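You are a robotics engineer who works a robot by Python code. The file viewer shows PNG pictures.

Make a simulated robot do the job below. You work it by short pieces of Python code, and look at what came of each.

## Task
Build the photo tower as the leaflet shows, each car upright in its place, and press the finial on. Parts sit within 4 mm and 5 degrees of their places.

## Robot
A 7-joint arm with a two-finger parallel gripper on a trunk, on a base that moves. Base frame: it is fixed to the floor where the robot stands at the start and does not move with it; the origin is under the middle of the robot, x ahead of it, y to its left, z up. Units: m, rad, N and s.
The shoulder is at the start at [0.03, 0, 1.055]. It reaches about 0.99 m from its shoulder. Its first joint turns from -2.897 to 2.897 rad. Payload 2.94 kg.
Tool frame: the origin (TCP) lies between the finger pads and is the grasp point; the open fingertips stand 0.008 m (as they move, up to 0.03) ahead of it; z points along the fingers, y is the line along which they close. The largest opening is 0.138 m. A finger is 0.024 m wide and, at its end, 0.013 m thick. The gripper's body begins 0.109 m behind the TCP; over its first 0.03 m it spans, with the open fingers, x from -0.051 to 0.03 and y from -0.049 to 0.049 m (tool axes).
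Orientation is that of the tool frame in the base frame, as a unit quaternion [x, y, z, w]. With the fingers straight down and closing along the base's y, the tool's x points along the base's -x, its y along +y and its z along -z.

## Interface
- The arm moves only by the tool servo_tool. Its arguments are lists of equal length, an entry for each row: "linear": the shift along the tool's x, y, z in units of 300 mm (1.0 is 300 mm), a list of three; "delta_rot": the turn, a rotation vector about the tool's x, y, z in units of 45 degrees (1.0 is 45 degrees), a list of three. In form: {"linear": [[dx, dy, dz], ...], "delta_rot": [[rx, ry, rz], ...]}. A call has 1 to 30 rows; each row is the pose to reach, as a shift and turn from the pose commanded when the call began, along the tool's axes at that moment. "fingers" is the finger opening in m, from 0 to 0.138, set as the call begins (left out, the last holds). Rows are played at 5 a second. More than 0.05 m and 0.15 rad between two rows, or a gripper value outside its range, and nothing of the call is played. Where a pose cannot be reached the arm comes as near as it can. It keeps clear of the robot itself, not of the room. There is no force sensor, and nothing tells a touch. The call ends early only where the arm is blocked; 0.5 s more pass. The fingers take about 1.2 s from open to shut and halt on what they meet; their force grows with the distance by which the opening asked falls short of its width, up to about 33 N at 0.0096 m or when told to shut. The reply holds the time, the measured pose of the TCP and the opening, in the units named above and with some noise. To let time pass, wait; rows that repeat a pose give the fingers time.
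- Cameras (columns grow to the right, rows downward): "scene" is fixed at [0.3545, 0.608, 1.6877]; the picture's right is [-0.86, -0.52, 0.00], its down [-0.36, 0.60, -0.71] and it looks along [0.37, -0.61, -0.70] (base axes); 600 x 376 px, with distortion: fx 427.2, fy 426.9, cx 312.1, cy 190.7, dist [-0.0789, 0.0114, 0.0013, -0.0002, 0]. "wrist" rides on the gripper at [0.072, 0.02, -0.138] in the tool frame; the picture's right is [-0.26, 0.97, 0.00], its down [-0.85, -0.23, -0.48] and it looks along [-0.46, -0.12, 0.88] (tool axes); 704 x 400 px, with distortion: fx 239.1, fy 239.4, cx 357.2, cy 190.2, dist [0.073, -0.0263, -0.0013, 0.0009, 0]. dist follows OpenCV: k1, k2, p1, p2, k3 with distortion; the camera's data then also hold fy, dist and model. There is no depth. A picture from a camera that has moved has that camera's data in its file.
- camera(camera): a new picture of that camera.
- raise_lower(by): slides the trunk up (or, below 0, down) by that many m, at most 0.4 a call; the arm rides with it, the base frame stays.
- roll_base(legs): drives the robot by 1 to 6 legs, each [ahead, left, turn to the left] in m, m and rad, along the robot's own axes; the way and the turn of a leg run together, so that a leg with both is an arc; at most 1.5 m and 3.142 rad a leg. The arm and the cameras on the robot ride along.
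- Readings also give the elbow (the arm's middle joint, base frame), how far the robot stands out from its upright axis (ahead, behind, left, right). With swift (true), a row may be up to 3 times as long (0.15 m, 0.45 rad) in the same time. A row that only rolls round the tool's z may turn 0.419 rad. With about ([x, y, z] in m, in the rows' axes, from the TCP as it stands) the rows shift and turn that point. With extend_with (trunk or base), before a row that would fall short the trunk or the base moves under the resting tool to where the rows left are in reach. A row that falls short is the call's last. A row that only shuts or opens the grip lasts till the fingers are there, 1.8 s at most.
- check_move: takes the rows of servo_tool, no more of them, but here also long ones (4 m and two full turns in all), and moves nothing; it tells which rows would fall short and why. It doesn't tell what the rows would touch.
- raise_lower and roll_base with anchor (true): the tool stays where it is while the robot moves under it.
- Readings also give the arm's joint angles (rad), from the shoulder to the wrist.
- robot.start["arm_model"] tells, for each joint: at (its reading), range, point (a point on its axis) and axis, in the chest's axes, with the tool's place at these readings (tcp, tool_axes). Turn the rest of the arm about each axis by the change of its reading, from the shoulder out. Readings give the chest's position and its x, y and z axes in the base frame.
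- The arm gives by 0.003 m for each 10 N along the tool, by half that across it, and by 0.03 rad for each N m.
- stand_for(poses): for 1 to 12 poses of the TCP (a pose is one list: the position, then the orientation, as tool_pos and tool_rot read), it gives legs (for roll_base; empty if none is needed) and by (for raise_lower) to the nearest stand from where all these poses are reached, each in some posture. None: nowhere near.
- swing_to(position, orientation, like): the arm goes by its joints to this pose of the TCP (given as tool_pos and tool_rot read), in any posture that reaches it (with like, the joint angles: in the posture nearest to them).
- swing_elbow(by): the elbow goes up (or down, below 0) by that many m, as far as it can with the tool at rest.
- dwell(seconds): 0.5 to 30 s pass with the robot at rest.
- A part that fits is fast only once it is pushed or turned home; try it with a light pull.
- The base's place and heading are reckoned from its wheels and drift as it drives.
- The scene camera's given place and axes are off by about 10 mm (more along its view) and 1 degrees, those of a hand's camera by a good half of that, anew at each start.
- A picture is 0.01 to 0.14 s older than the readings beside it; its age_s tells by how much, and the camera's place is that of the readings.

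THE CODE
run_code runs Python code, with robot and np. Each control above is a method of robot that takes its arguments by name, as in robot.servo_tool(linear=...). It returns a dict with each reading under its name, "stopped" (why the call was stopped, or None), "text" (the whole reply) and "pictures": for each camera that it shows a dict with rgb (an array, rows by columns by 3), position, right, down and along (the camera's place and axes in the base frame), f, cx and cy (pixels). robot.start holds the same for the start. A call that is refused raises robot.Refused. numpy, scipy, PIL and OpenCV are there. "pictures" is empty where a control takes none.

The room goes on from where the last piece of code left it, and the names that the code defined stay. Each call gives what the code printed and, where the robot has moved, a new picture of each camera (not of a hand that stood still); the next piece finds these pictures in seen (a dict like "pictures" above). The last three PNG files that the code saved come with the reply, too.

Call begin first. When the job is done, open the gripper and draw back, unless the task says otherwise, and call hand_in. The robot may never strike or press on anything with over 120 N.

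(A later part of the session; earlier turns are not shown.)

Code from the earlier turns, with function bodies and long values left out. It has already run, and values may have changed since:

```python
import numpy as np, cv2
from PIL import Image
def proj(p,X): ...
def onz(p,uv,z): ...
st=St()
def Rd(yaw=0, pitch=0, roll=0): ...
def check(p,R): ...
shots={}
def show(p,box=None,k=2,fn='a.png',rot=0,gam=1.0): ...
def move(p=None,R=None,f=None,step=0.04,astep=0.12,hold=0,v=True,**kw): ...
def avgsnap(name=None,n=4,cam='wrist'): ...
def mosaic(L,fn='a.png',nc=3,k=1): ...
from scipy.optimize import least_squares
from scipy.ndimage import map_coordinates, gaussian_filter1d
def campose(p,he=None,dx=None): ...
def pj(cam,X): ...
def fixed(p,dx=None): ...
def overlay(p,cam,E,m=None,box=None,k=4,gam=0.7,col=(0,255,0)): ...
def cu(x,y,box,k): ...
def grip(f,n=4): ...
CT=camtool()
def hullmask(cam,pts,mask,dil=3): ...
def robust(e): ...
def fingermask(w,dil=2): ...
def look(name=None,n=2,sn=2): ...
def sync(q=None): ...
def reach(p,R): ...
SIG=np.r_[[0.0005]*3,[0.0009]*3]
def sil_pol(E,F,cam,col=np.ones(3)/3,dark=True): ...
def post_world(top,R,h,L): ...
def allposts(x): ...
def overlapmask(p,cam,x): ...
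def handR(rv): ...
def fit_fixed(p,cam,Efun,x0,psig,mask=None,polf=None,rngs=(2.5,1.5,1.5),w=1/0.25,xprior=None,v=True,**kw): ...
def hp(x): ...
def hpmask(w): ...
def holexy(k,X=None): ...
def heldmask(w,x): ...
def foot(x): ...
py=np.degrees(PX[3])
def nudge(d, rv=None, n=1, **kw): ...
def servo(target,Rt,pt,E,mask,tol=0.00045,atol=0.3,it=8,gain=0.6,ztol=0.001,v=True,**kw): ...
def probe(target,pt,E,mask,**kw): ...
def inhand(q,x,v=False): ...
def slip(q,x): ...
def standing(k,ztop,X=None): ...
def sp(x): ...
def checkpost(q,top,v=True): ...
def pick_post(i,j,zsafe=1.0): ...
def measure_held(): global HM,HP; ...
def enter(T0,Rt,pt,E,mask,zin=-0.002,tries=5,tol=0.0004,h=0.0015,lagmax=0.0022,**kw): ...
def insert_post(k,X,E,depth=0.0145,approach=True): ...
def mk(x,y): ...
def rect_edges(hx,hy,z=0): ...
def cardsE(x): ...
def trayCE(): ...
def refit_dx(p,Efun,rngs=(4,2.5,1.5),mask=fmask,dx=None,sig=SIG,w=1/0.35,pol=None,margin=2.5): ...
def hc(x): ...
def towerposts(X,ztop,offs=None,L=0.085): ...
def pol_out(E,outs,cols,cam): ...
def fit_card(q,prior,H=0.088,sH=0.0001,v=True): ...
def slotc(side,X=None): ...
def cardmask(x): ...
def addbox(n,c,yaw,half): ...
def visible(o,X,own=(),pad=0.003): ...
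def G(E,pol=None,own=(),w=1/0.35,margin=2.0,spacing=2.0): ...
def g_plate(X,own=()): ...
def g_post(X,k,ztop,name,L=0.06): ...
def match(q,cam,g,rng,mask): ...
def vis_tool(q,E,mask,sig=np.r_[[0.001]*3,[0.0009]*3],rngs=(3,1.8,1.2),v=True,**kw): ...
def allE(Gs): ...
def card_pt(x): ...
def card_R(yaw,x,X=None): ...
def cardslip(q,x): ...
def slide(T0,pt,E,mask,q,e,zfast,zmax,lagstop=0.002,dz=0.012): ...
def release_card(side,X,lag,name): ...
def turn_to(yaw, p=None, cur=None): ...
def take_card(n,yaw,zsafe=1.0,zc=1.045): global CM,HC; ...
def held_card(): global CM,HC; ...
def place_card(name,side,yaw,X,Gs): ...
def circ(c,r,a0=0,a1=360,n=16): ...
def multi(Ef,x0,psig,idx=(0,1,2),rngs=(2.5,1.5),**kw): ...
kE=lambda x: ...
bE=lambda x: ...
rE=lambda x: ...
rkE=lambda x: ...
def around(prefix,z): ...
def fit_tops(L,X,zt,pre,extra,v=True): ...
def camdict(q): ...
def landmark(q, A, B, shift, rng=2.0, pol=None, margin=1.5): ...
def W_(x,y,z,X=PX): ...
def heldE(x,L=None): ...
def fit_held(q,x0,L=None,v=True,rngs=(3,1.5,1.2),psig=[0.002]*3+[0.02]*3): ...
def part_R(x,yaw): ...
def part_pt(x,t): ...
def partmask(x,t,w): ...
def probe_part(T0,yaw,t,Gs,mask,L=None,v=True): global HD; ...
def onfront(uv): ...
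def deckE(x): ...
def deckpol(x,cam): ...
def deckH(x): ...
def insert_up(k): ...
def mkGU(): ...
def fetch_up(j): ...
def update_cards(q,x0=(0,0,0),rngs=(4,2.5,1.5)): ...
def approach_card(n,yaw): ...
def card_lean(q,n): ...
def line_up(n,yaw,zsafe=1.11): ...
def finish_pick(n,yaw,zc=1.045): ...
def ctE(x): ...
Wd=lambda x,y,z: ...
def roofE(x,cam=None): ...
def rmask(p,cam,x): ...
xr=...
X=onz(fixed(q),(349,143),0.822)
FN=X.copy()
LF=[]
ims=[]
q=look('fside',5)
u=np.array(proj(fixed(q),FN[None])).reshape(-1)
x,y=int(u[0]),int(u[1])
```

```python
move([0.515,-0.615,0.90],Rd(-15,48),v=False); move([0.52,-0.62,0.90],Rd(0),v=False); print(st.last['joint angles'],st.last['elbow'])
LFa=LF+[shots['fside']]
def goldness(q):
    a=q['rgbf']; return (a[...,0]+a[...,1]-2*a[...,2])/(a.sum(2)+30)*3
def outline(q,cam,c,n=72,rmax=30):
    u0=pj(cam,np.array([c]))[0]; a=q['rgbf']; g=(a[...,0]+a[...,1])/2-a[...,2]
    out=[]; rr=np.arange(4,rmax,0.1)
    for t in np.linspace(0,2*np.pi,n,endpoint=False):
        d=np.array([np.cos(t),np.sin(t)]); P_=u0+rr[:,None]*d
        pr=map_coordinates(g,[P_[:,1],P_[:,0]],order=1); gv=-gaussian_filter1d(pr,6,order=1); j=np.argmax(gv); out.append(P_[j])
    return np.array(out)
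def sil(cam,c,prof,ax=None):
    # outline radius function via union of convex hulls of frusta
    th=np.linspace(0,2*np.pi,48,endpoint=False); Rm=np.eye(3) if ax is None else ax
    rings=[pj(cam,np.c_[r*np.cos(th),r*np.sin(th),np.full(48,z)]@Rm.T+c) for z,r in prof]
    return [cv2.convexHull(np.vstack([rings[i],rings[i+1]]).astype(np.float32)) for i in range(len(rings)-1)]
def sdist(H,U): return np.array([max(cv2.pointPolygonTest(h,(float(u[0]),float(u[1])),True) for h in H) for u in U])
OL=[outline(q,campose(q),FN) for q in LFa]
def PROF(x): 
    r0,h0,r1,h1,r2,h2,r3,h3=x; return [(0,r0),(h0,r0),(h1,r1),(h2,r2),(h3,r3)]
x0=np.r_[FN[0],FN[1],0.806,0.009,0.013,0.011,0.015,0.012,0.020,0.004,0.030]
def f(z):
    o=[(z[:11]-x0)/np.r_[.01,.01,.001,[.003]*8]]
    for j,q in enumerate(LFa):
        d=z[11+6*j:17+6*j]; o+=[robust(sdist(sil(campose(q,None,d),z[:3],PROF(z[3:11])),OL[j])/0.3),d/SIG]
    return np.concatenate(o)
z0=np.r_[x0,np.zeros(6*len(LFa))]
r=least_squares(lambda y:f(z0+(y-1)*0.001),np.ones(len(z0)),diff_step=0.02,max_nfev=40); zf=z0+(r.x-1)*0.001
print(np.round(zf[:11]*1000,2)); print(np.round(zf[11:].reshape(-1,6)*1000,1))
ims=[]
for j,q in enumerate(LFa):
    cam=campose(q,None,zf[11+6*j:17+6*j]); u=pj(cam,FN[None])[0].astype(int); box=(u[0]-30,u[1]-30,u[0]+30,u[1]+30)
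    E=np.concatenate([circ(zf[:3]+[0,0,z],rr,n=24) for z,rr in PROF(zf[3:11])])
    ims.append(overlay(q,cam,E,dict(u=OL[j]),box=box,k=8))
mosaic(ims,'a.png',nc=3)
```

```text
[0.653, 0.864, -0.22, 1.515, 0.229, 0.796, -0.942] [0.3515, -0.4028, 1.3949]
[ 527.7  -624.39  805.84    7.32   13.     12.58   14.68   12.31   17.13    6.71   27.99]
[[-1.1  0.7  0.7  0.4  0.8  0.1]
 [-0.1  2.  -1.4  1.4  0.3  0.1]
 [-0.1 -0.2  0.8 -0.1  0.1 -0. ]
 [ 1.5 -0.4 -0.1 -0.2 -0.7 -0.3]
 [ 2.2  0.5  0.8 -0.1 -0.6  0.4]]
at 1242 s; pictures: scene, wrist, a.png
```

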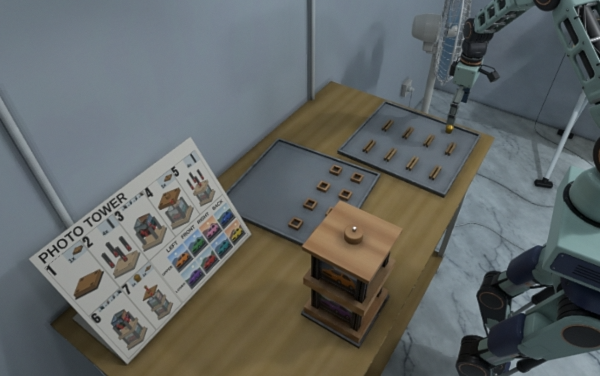

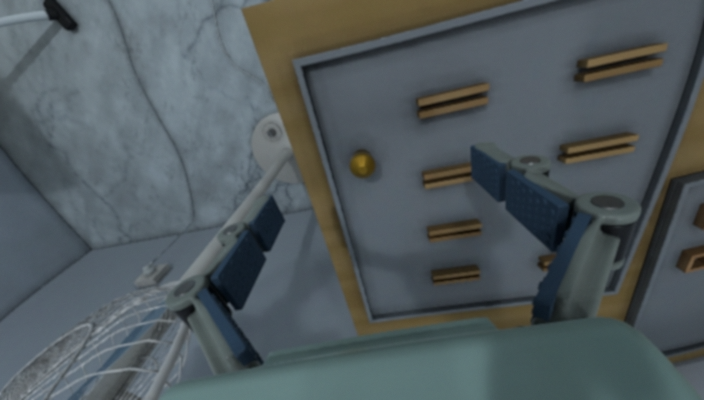

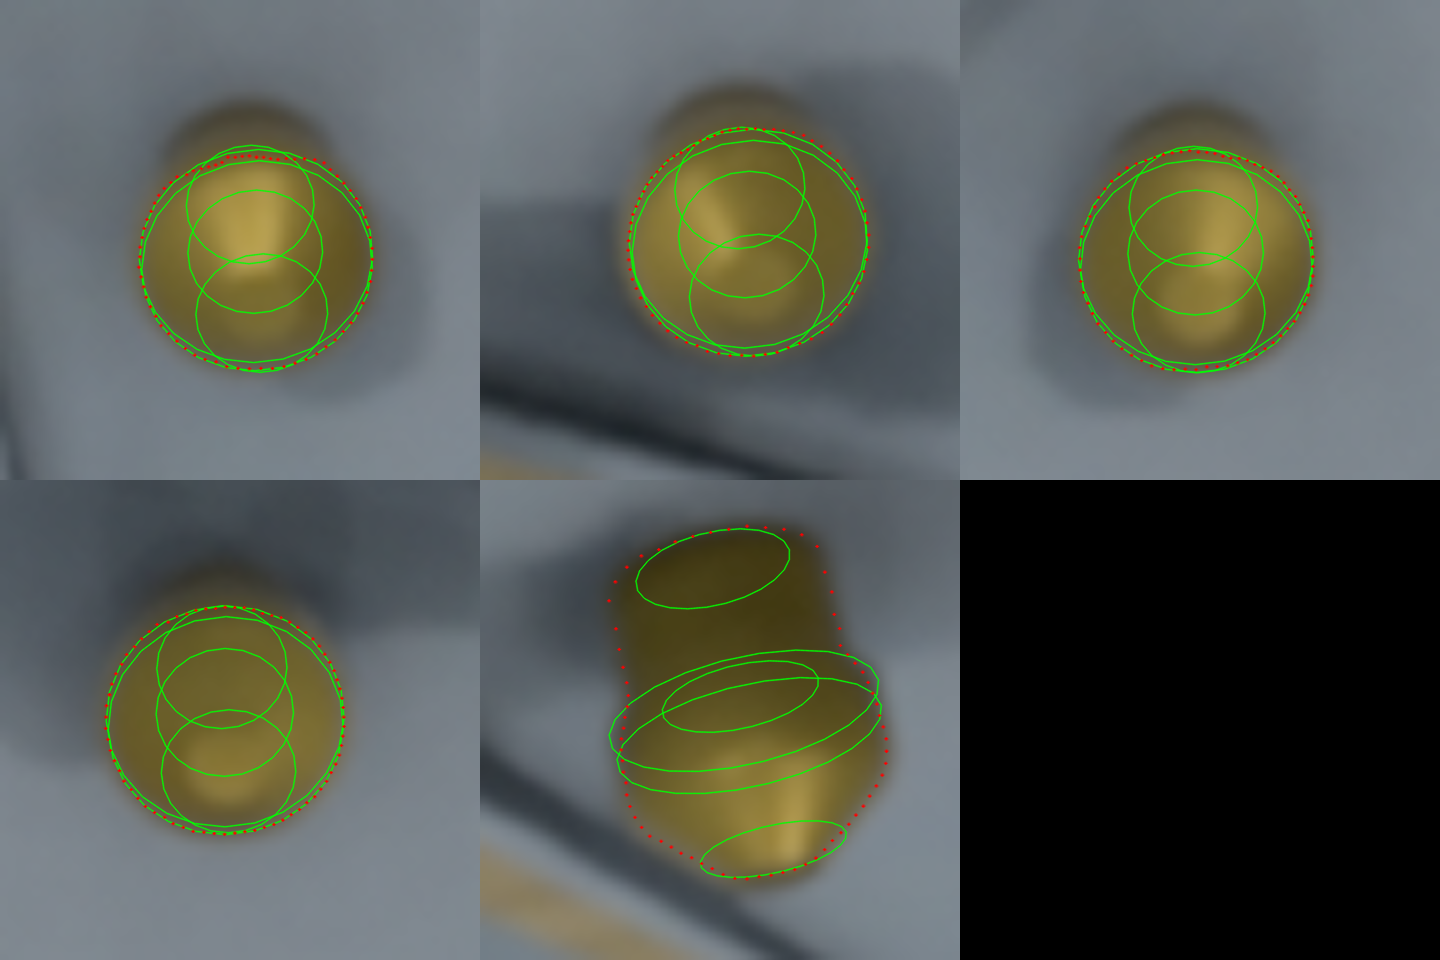

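```python
def outline2(q,cam,c,n=72,rmax=30):
    u0=pj(cam,np.array([c]))[0]; a=q['rgbf']; g=a[...,2]
    out=[]; rr=np.arange(4,rmax,0.1)
    for t in np.linspace(0,2*np.pi,n,endpoint=False):
        d=np.array([np.cos(t),np.sin(t)]); P_=u0+rr[:,None]*d
        pr=map_coordinates(g,[P_[:,1],P_[:,0]],order=1); gv=gaussian_filter1d(pr,6,order=1); j=np.argmax(gv); out.append(P_[j])
    return np.array(out)
OL=[outline2(q,campose(q),FN,rmax=rm) for q,rm in zip(LFa,(22,19,22,22,26))]
ang=np.linspace(0,360,72,endpoint=False)
OL=[o if j in (0,2,4) else o[(ang<215)|(ang>325)] for j,o in enumerate(OL)]
x0=np.r_[FN[0],FN[1],0.806,0.010,0.013,0.012,0.016,0.013,0.020,0.0045,0.032]
z0=np.r_[x0,np.zeros(6*len(LFa))]
r=least_squares(lambda y:f(z0+(y-1)*0.001),np.ones(len(z0)),diff_step=0.02,max_nfev=40); zf=z0+(r.x-1)*0.001
print(np.round(zf[:11]*1000,2)); print(np.round(zf[11:].reshape(-1,6)*1000,1))
ims=[]
for j,q in enumerate(LFa):
    cam=campose(q,None,zf[11+6*j:17+6*j]); u=pj(cam,FN[None])[0].astype(int); box=(u[0]-30,u[1]-30,u[0]+30,u[1]+30)
    E=np.concatenate([circ(zf[:3]+[0,0,z],rr,n=24) for z,rr in PROF(zf[3:11])])
    ims.append(overlay(q,cam,E,dict(u=OL[j]),box=box,k=8))
mosaic(ims,'a.png',nc=3)
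```

```text
[ 527.3  -624.84  805.62   10.52    6.46   12.22   15.84   12.18   21.44    5.16   27.71]
[[ 0.8 -0.  -0.5 -0.  -0.3 -0. ]
 [-0.   0.2  1.6 -0.3  0.  -0.1]
 [ 1.   0.6  0.1  0.4 -0.5 -0.1]
 [ 0.8  0.5  0.   0.2 -0.3 -0.1]
 [ 0.3  0.8 -0.9  0.   0.5  0.2]]
at 1242 s; pictures: a.png
```

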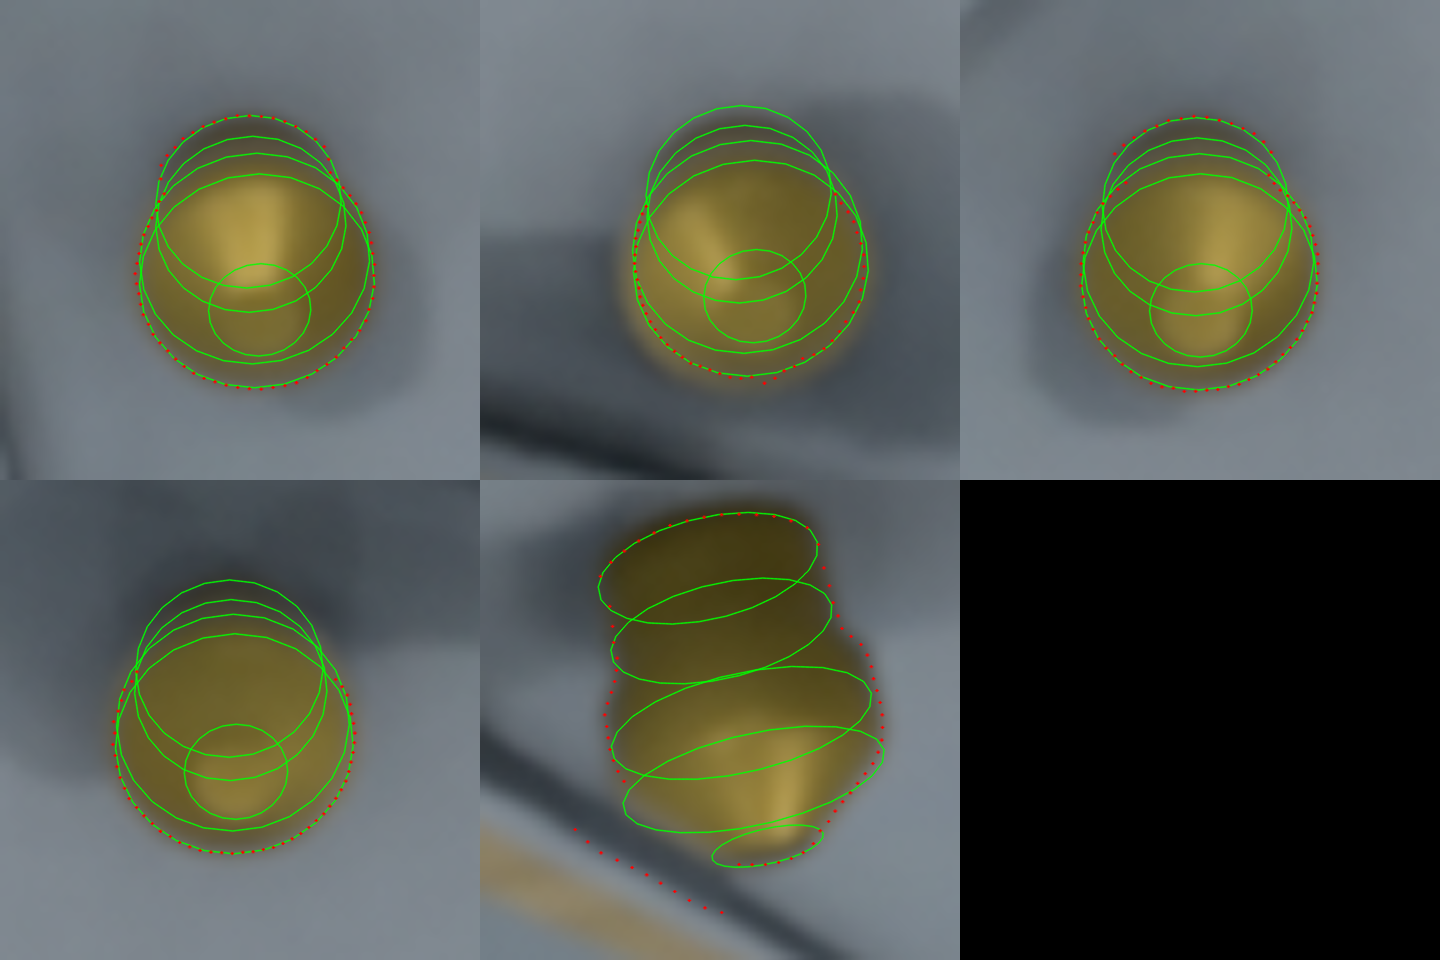

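```python
FN=np.array([0.5272,-0.6250,0.806])
turn_to(90,[FN[0],FN[1],0.89])
grip(0.052,6)
move([FN[0],FN[1],0.862],Rd(90),v=False)
q=look('fg0',3); print(q['T'][0],q['w'],q['q'])
PR=[(0,0.0102),(0.013,0.0102),(0.013,0.012),(0.019,0.0128),(0.029,0.0045)]
def finE(c,Rm=np.eye(3),PR=PR): return np.concatenate([circ([0,0,z],rr,n=24) for z,rr in PR])@Rm.T+c
def fit_fin(q,cam,c0,rmax=24,sel=None):
    U=outline2(q,cam,c0+[0,0,0.016],rmax=rmax)
    if sel is not None: U=U[sel]
    r=least_squares(lambda y:robust(sdist(sil(cam,c0+np.r_[(y-1)*0.001,0],PR),U)/0.3),np.ones(2),diff_step=0.02)
    return c0+np.r_[(r.x-1)*0.001,0],U
cam=campose(q); c,U=fit_fin(q,cam,FN); print(c, 'rel to TCP',np.round((c-q['T'][0])*1000,2))
u=pj(cam,c[None])[0].astype(int)
Image.fromarray(overlay(q,cam,finE(c),dict(u=U),box=(u[0]-90,u[1]-50,u[0]+90,u[1]+70),k=6)).save('a.png')
```

```text
[ 0.5223 -0.6255  0.8617] 0.0528 [ 0.894  0.946  0.138  1.466 -0.171  0.745 -2.243]
[ 0.5263 -0.6259  0.806 ] rel to TCP [  4.    -0.41 -55.72]
at 1248 s; pictures: scene, wrist, a.png
```

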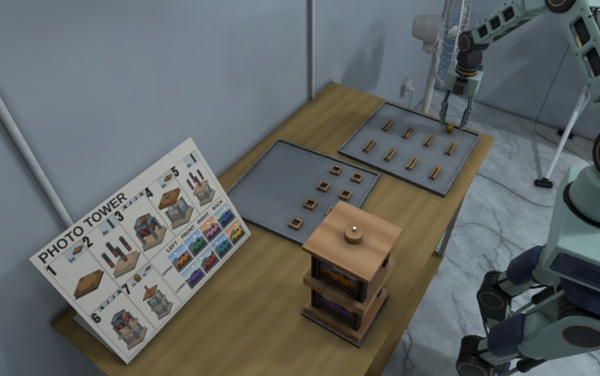

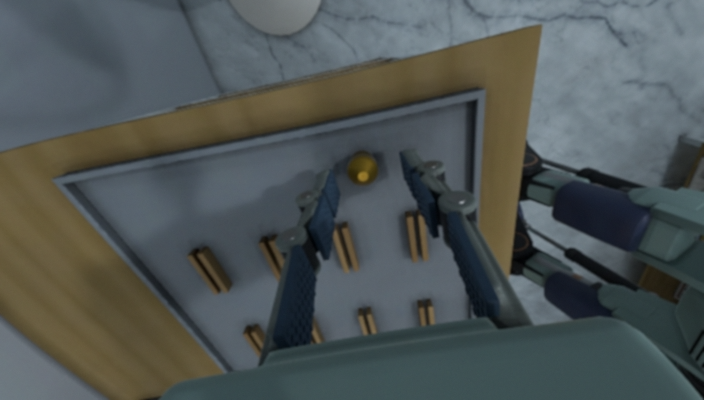

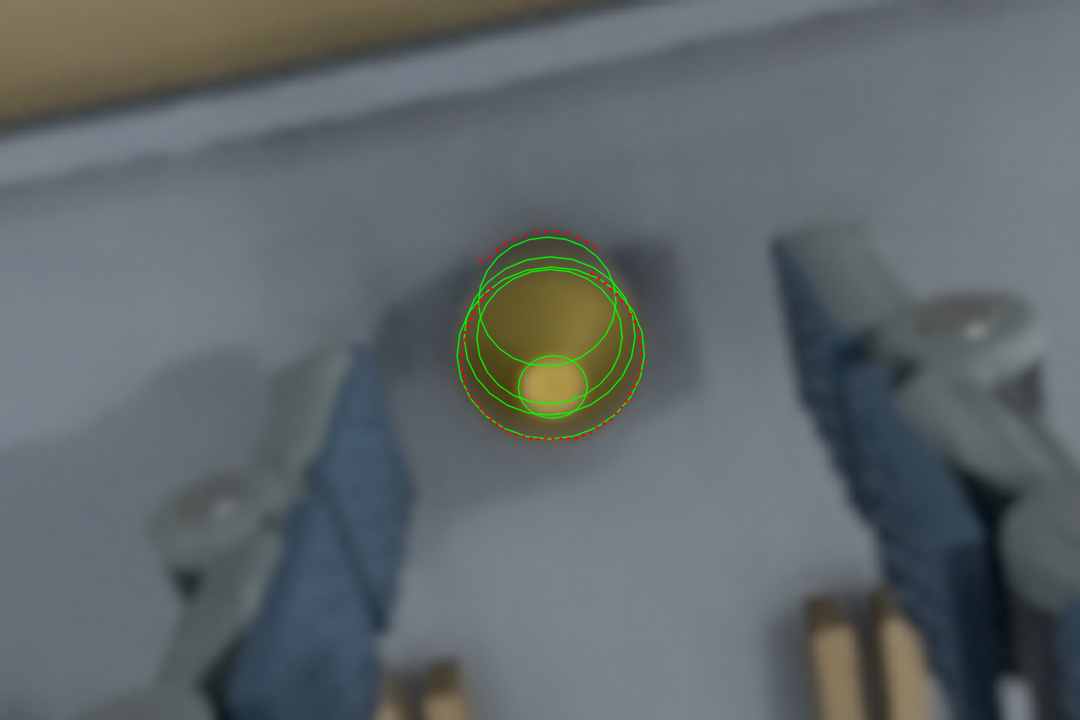

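```python
def center_fin(z,it=5):
    for i in range(it):
        q=look(n=2); sync(q); cam=campose(q); c,U=fit_fin(q,cam,FN)
        d=np.r_[c[:2]-q['T'][0][:2],z-q['T'][0][2]]; a=(Rd(90)*st.R.inv()).as_rotvec()
        print(np.round(d*1000,2),np.round(np.degrees(a),2))
        if np.abs(d[:2]).max()<0.0006 and abs(d[2])<0.0008 and np.degrees(np.abs(a).max())<0.35: break
        move(st.p+d*np.where(np.abs(d)<0.0015,0.7,1),Rd(90),v=False)
    return q,c,U
q,c,U=center_fin(0.855,2)
q,c,U=center_fin(0.8385,6)
shots['fg1']=q; cam=campose(q)
u=pj(cam,c[None])[0].astype(int)
Image.fromarray(overlay(q,cam,finE(c),dict(u=U),box=(u[0]-90,u[1]-50,u[0]+90,u[1]+70),k=6)).save('a.png')
```

```text
[ 4.07 -0.25 -7.16] [ 0.07 -0.21  0.14]
[-0.27 -0.6   1.12] [-0.29  0.09  0.13]
[ -0.28  -0.14 -17.25] [-0.01 -0.34  0.16]
[-0.09 -0.2   1.07] [ 0.21  0.38 -0.29]
[-0.16  0.01 -0.02] [-0.06 -0.27  0.2 ]
at 1253 s; pictures: scene, wrist, a.png
```

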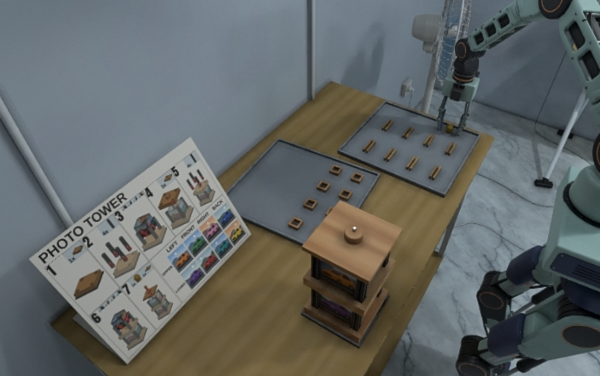

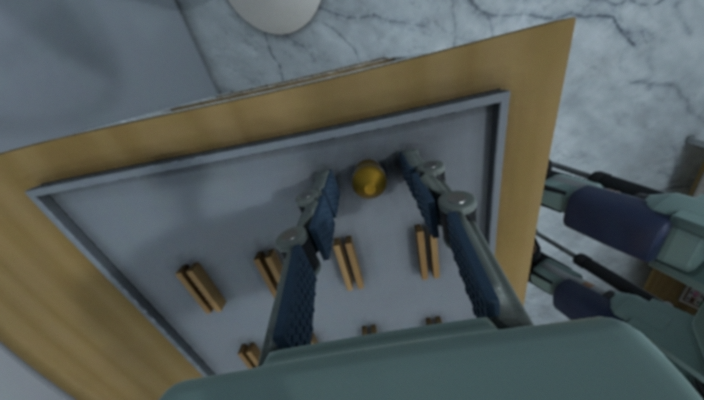

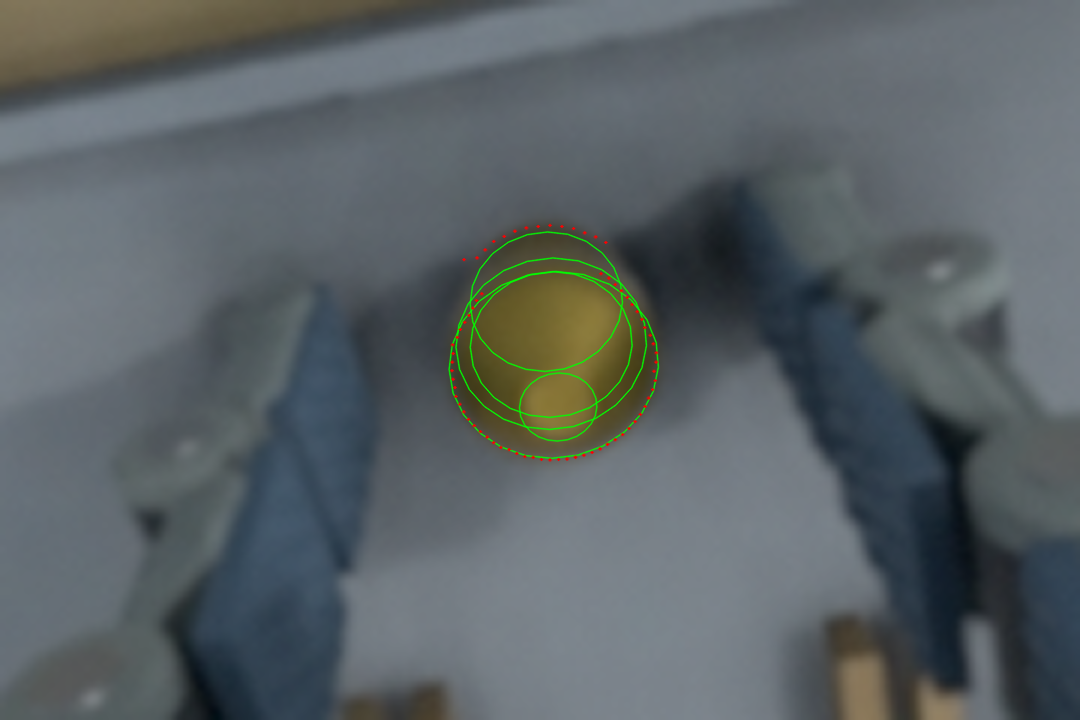

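```python
ims=[]
for w in (0.034,0.029,0.0245,0.020,0.012):
    ww=grip(w,4); q=look('fgw%d'%(w*1000),2); print(w,ww,q['w'],q['T'][0])
    ims.append((255*(q['rgbf'][135:235,320:420]/255)**0.7).astype(np.uint8))
mosaic(ims,'a.png',nc=3,k=5)
```

```text
0.034 0.0345 0.0345 [ 0.5269 -0.6256  0.8385]
0.029 0.0292 0.0292 [ 0.5269 -0.6256  0.8385]
0.0245 0.0255 0.0255 [ 0.5269 -0.6256  0.8385]
0.02 0.0255 0.0255 [ 0.5269 -0.6256  0.8385]
0.012 0.0255 0.0255 [ 0.5269 -0.6256  0.8385]
at 1262 s; pictures: scene, wrist, a.png
```

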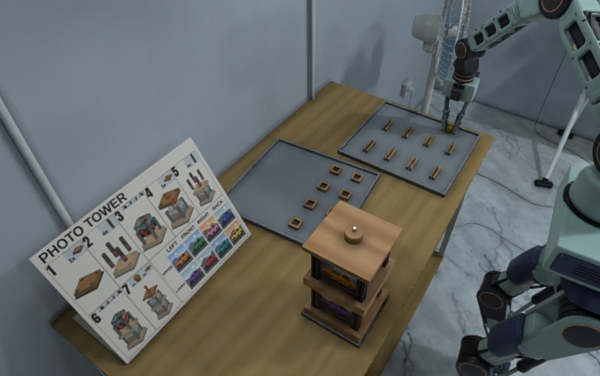

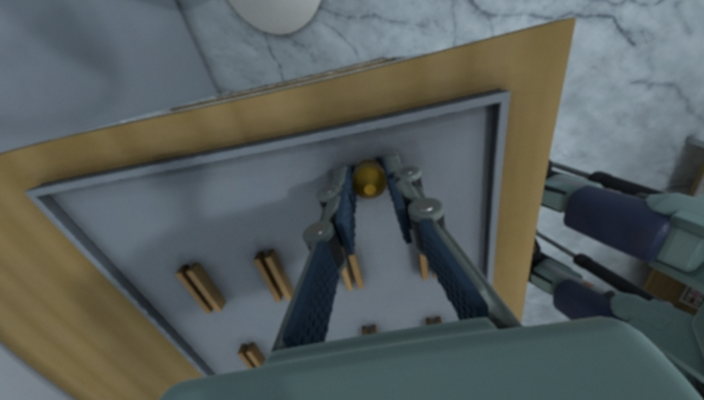

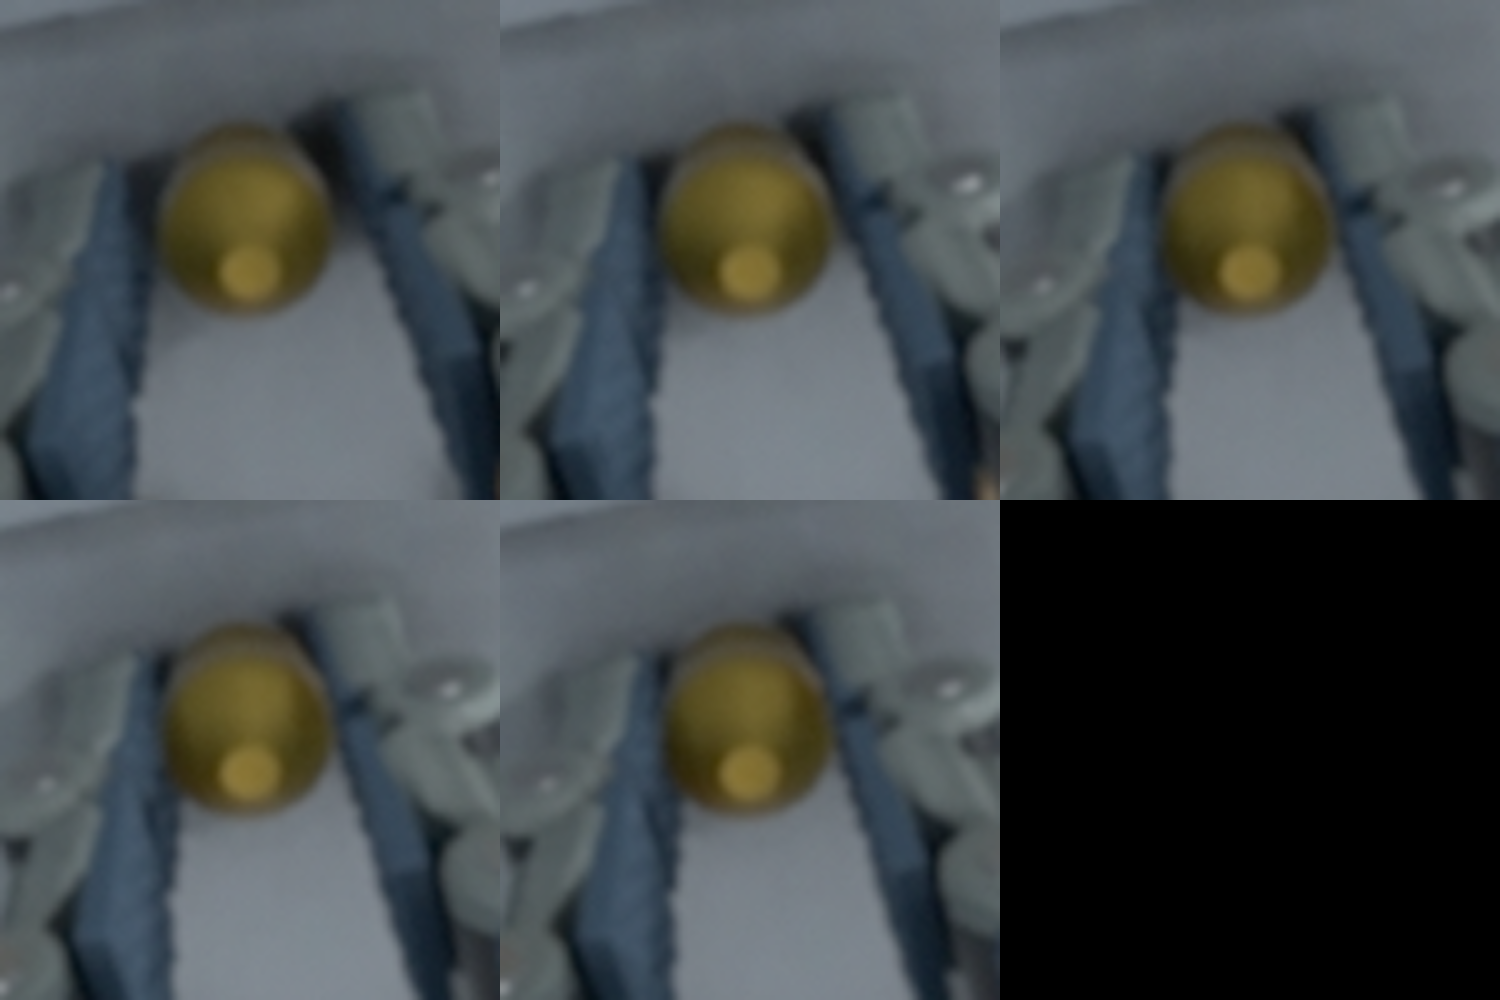

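```python
nudge([0,0,0.01],step=0.004); nudge([0,0,0.05],step=0.02)
q=look('fl0',4); print(q['w'],q['T'][0])
mosaic([(255*(x['rgbf'][135:235,320:420]/255)**0.7).astype(np.uint8) for x in (shots['fgw12'],q)],'a.png',nc=2,k=6)
move([0.50,-0.55,1.05],Rd(90),v=False)
move([0.50,-0.25,1.25],Rd(90)); print(st.last['joint angles'],st.last['elbow'])
print([j['range'] for j in robot.start['arm_model']['joints']] if isinstance(robot.start['arm_model'],dict) and 'joints' in robot.start['arm_model'] else robot.start['arm_model'])
print(check([0.42,0.10,1.40],Rd(90,60)))
print(check([0.38,0.38,1.58],Rd(95,112)))
```

```text
0.0255 [ 0.5261 -0.6258  0.8988]
t=1268.1 pos=[0.4985, -0.2486, 1.2511] err_mm=[-1.5  1.4  1.1] aerr_deg=[ 0.   -0.16  0.32] w=0.0255 stop=None
[0.522, -0.028, 0.424, 1.763, 0.012, 1.401, -1.665] [0.1494, -0.2195, 1.5466]
{'at': [0.27506, -0.0096, -0.21136, 1.74446, -0.00209, 1.40656, -0.48607], 'range': [[-2.86234, 2.86234], [-1.46608, 2.05949], [-2.56563, 2.56563], [0.03491, 2.56563], [-2.86234, 2.86234], [-2.00713, 2.00713], [-3.00197, 3.00197]], 'point': [[0.03, 0.0, -0.14], [0.03, 0.0, 0.0], [0.029, 0.0003, 0.108], [0.0569, -0.015, 0.3603], [0.1595, -0.0693, 0.3757], [0.3671, -0.179, 0.3368], [0.3671, -0.179, 0.2668]], 'axis': [[0.0, 0.0, -1.0], [0.2717, 0.9624, 0.0], [-0.0093, 0.0026, 1.0], [0.4675, 0.884, 0.002], [0.8723, -0.4609, -0.1634], [0.4672, 0.8842, 0.0], [0.0, 0.0, -1.0]], 'slides': [False, False, False, False, False, False, False], 'tcp': [0.3671, -0.179, 0.0648], 'tool_axes': [[-1.0, 0.0, 0.0], [0.0, 1.0, 0.0], [0.0, 0.0, -1.0]]}
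every row is in reach
every row is in reach
at 1268 s; pictures: scene, wrist, a.png
```

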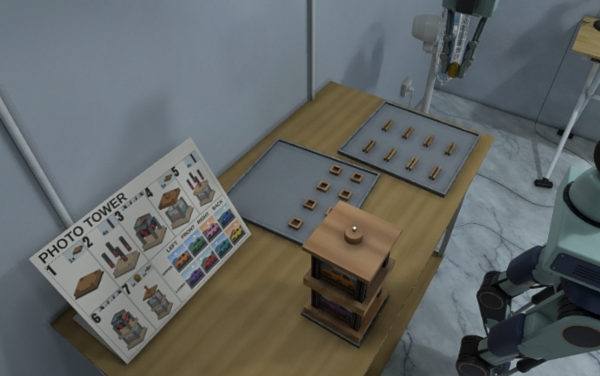

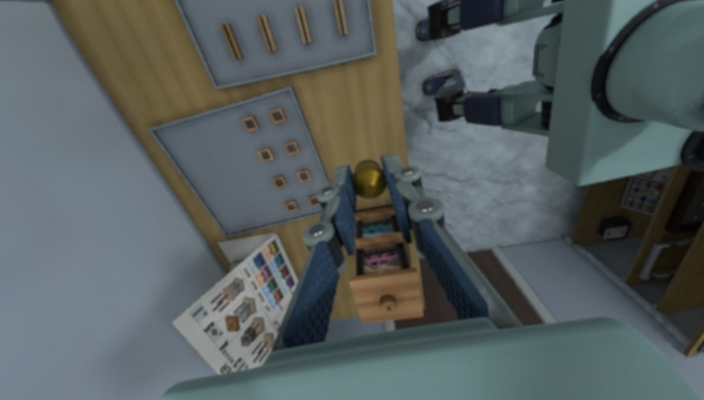

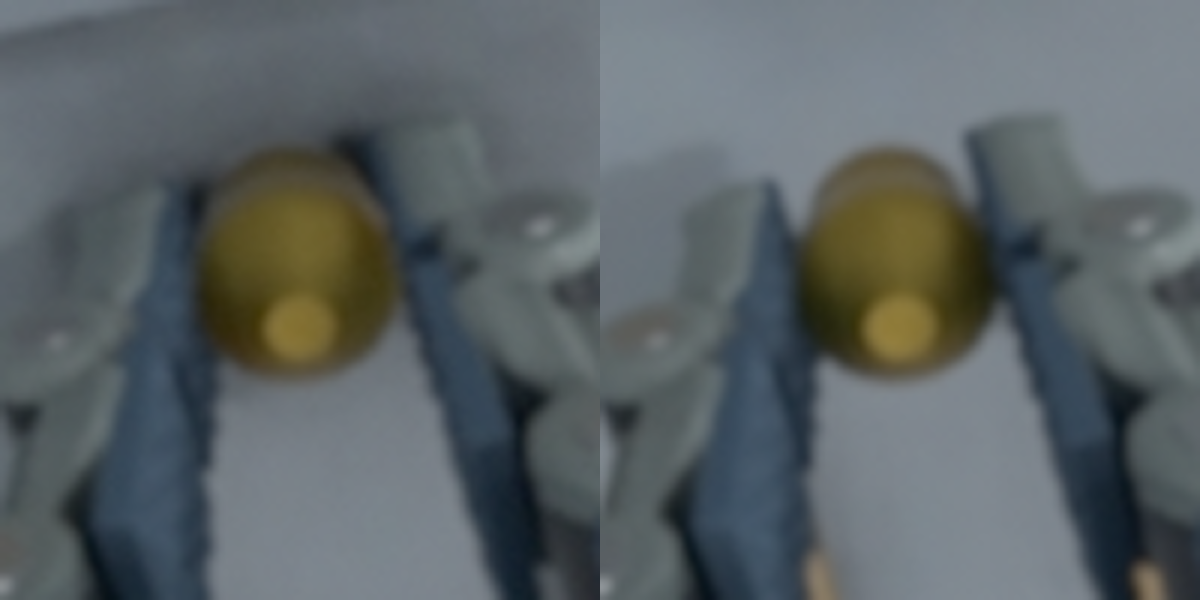

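```python
SC=np.array([0.3545,0.608,1.6877]); dirv=Rd(97,117).apply([0,0,1]); print(dirv)
move([0.43,0.08,1.38],Rd(92,60),step=0.03,astep=0.08); print(st.last['joint angles'],st.last['elbow'])
move(SC-dirv*0.33,Rd(97,117),step=0.03,astep=0.08); print(st.last['joint angles'],st.last['elbow'])
q=look('fu0',2); s=avgsnap('fu0s',5,'scene')
u=np.array(proj(s,(q['T'][0]+q['T'][1].apply([0,0,0.032]))[None])).reshape(-1); print(u); x,y=int(u[0]),int(u[1])
show(s,box=(x-50,y-50,x+50,y+50),k=8,gam=0.7)
```

```text
[-0.1086  0.8844  0.454 ]
t=1272.8 pos=[0.4283, 0.0808, 1.3803] err_mm=[-1.7  0.8  0.3] aerr_deg=[0.2  0.21 0.08] w=0.0255 stop=None
[-0.63, -0.194, -0.368, 1.93, 1.007, 1.262, -1.6] [0.098, -0.2539, 1.5462]
t=1275.8 pos=[0.3857, 0.3165, 1.5362] err_mm=[-4.6  0.3 -1.7] aerr_deg=[-0.04 -0.23  0.08] w=0.0255 stop=None
[-0.895, 0.152, -0.127, 1.878, 2.328, 1.288, -2.302] [0.181, -0.1522, 1.5374]
[488.2055  78.9577]
at 1276 s; pictures: scene, wrist, a.png
```

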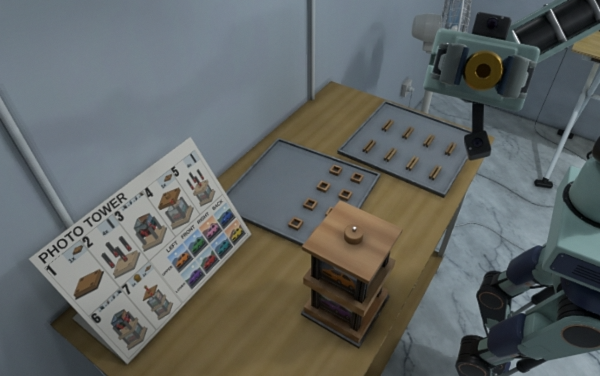

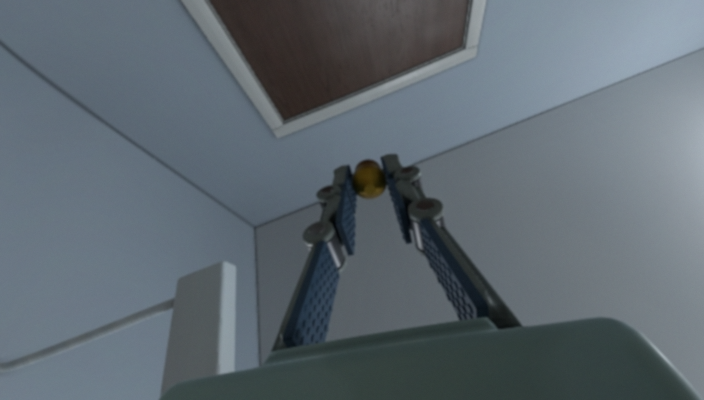

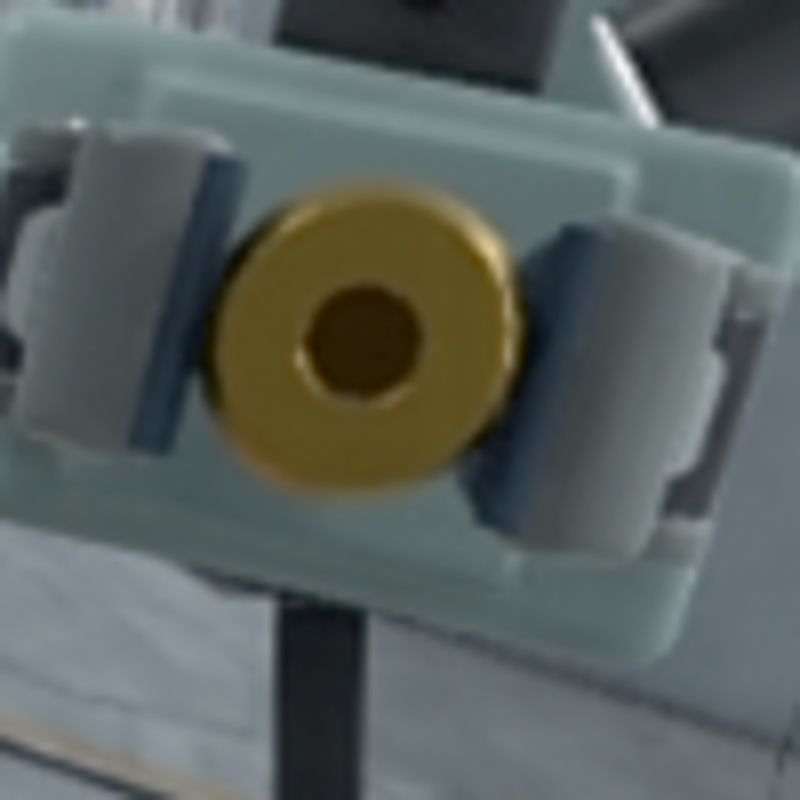

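```python
sync()
tgt=SC-dirv*0.19+np.array([0.008,0,-0.006])
print(reach(tgt,Rd(97,117)),check(tgt,Rd(97,117)))
move(tgt,Rd(97,117),step=0.03); print(st.last['joint angles'],st.last['elbow'])
q=look('fu1',2); s=avgsnap('fu1s',6,'scene')
u=np.array(proj(s,(q['T'][0]+q['T'][1].apply([0,0,0.032]))[None])).reshape(-1); print(u); x,y=int(u[0]),int(u[1])
show(s,box=(x-90,max(0,y-80),x+80,y+70),k=6,gam=0.55)
```

```text
0.5848138001850428 every row is in reach
t=1278.2 pos=[0.3829, 0.441, 1.5992] err_mm=[-0.2  1.   3.8] aerr_deg=[ 0.02 -0.16  0.04] w=0.0255 stop=None
[-1.026, 0.367, -0.096, 1.401, 2.356, 0.991, -2.21] [0.209, -0.0834, 1.5119]
[459.4257  76.31  ]
at 1279 s; pictures: scene, wrist, a.png
```

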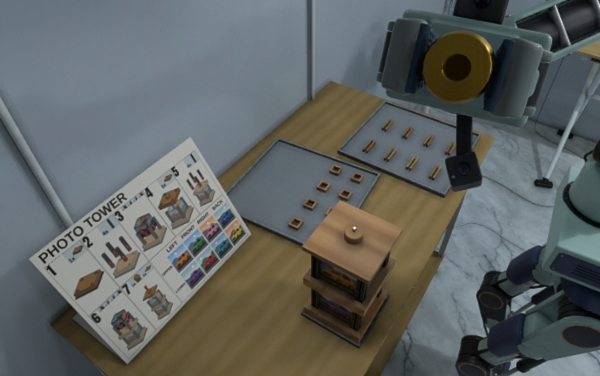

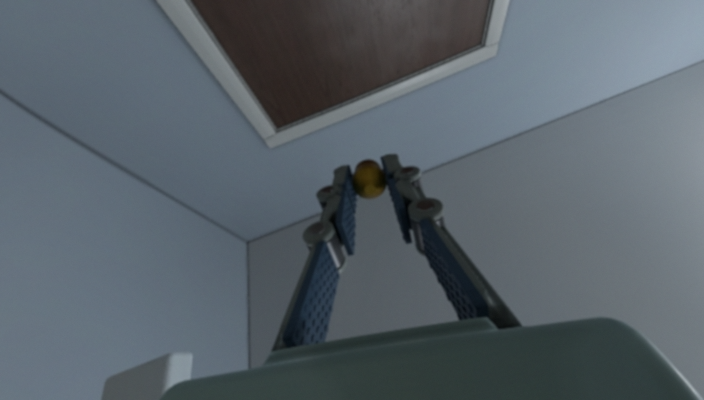

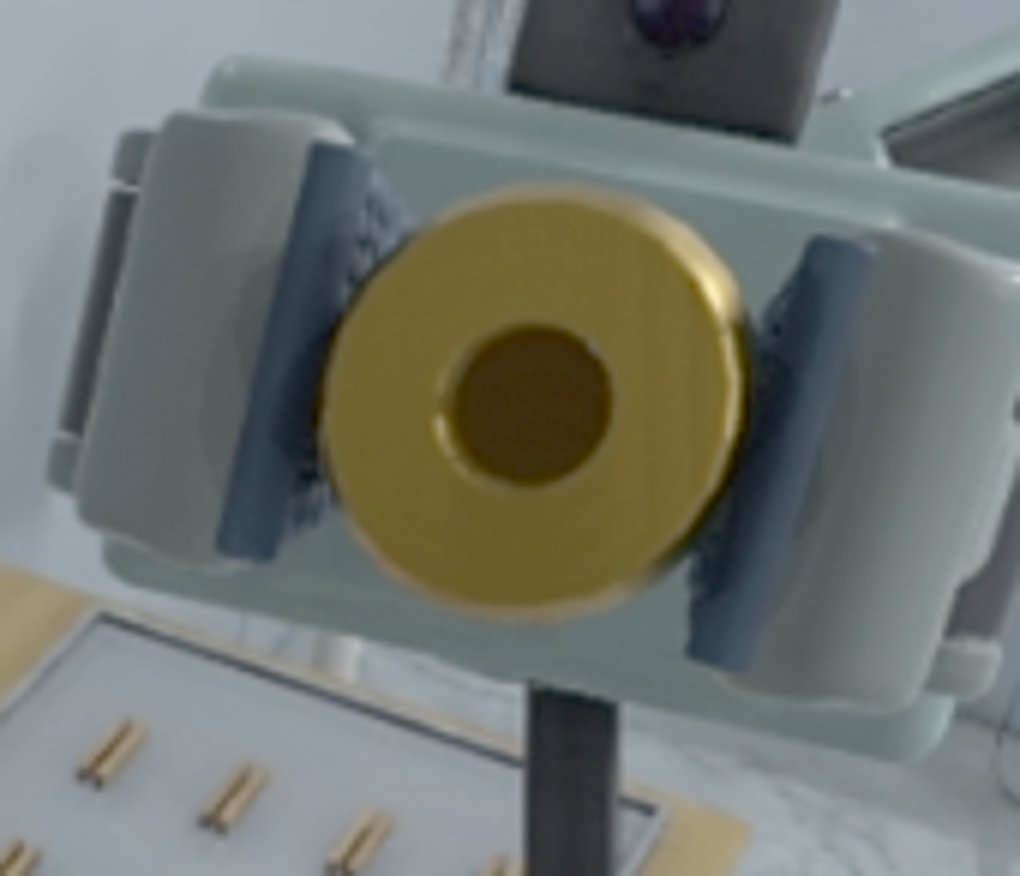

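```python
move(SC-dirv*0.33,Rd(97,117),step=0.03,v=False)
move([0.43,0.08,1.38],Rd(92,60),step=0.03,astep=0.08,v=False)
move([0.52,0.08,1.24],Rd(py+90),step=0.03,astep=0.08); print(st.last['joint angles'],st.last['elbow'])
sync()
RC=xr.copy(); ER=roofE(RC)
move([RC[0],RC[1],1.145],Rd(py+90),step=0.02)
q=look('fa0',4)
mk=fingermask(0.0255); mk=hullmask(CT,np.concatenate([circ([0,0,z],0.014)[:,0] for z in (0.003,0.034)]),mk,2)
pos,R=vis_tool(q,ER,mk,occ=[]); print(pos,np.degrees((R*Rd(py+90).inv()).as_rotvec()))
Image.fromarray(overlay(q,q['cam'],ER,q['m'],k=4)).save('a.png')
# in-hand fit
Rm=np.diag([1,-1,-1.]); ims=[]
for nm in ('fl0','fa0','fu1'):
    qq=shots[nm]; c0=np.array([0,0.0003,0.0325])
    ims.append(overlay(qq,CT,finE(c0,Rm),box=(340,150,400,210),k=8))
mosaic(ims,'b.png',nc=3)
```

```text
t=1286.6 pos=[0.5215, 0.0801, 1.2415] err_mm=[1.5 0.1 1.5] aerr_deg=[ 0.32 -0.01 -0.14] w=0.0255 stop=None
[-0.799, 0.326, -0.225, 1.356, 0.075, 1.463, -0.927] [0.2307, -0.1179, 1.5158]
t=1288.7 pos=[0.5397, 0.1276, 1.1438] err_mm=[ 1.9 -1.3 -1.2] aerr_deg=[-0.32  0.17 -0.06] w=0.0255 stop=None
   vis n 188 rms 0.22 dx [-1.  -0.1  0.2 -0.3  0.3 -0.5]
[0.538  0.1274 1.1442] [-0.2478  0.1277 -0.1889]
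at 1289 s; pictures: scene, wrist, a.png, b.png
```

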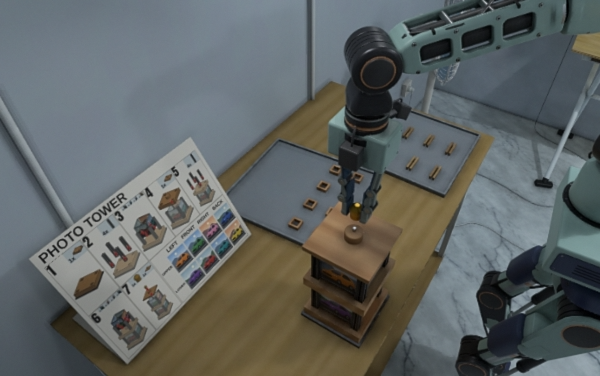

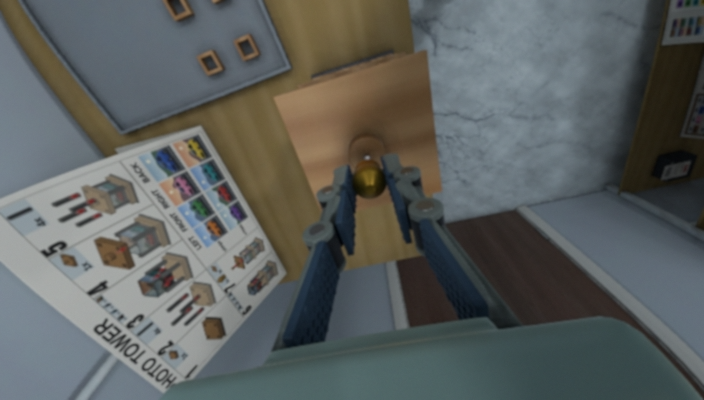

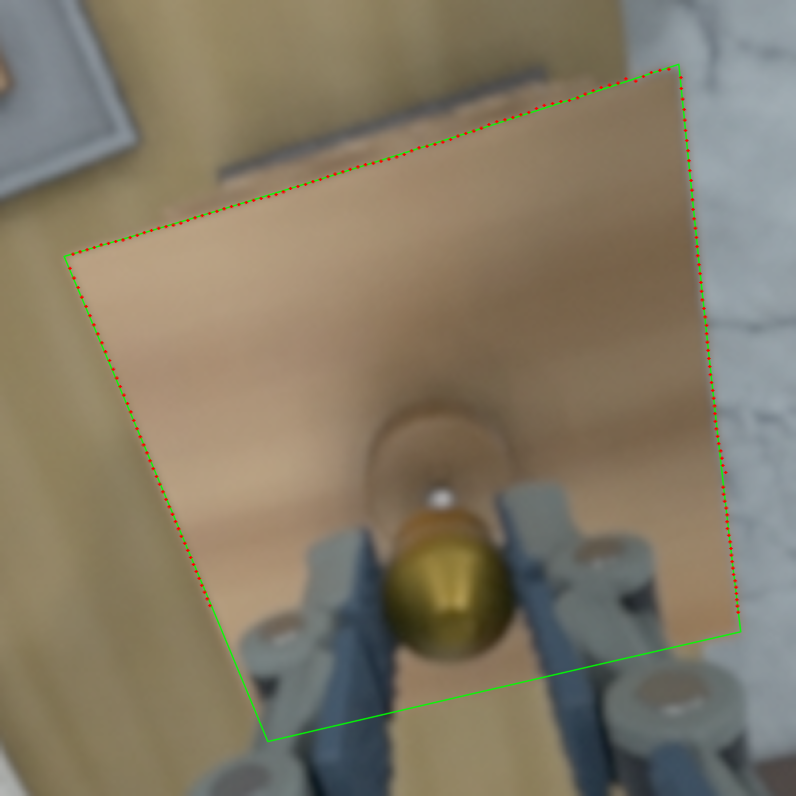

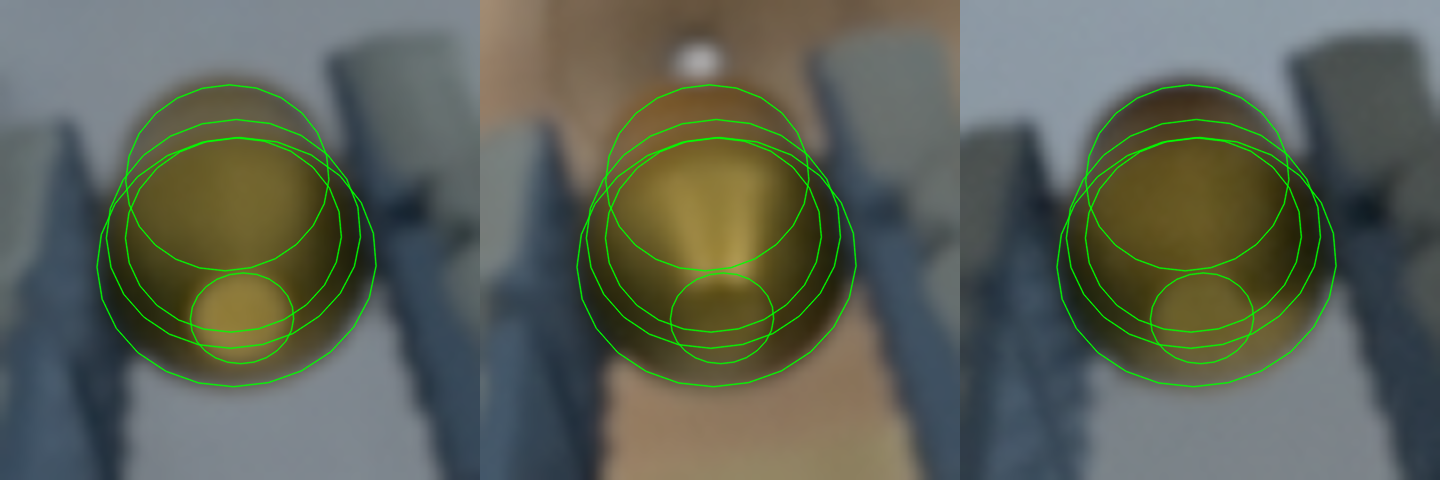

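```python
PT=np.array([0.0002,0.0003,0.0325]); PIN=np.array([0.5379,0.12885,1.078]); Rt=Rd(py+90)
q=shots['fa0']; print('pin pred',pj(q['cam'],PIN[None]), 'seen', cu(219,61,(340,150,400,210),8))
q,e=servo(PIN+[0,0,0.012],Rt,PT,ER,mk,tol=0.0008,it=4,occ=[])
q,e=servo(PIN+[0,0,0.004],Rt,PT,ER,mk,tol=0.0004,it=8,occ=[])
s=avgsnap('fa1s',4,'scene'); show(s,box=(325,190,385,255),k=12,fn='b.png',gam=0.7)
Image.fromarray(overlay(q,q['cam'],ER,q['m'],k=4)).save('a.png')
```

```text
pin pred [[366.5431 158.646 ]] seen (366.9375, 157.1875)
   vis n 189 rms 0.24 dx [-1.  -0.1  0.2 -0.5  0.3 -0.1]
  it 0 miss [-0.26 -1.89 21.71] [-0.26  0.13 -0.17]
  it 1 miss [-0.2   1.17 -0.58] [-0.31  0.02 -0.15]
  it 2 miss [-0.45 -0.18 -0.15] [-0.3   0.11 -0.14]
   vis n 213 rms 0.24 dx [-0.4 -0.   0.3 -0.1  0.2 -2. ]
  it 0 miss [-0.48 -0.1   8.18] [-0.27  0.11 -0.14]
  it 1 miss [ 0.76  0.74 -0.51] [-0.29  0.02 -0.11]
  it 2 miss [-0.42 -0.09  0.81] [-0.3   0.1  -0.13]
  it 3 miss [-0.02 -0.7   0.78] [ 0.15 -0.06  0.17]
  it 4 miss [-0.11 -0.72  0.69] [ 0.17 -0.08  0.16]
  it 5 miss [-0.03 -0.65 -0.49] [ 0.13 -0.07  0.16]
  it 6 miss [-0.44  0.19  0.36] [0.19 0.04 0.19]
  it 7 miss [ 0.05 -0.66  0.1 ] [ 0.17 -0.02  0.17]
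  it 8 miss [-0.46  0.33  0.95] [ 0.15 -0.02  0.17]
at 1301 s; pictures: scene, wrist, b.png, a.png
```

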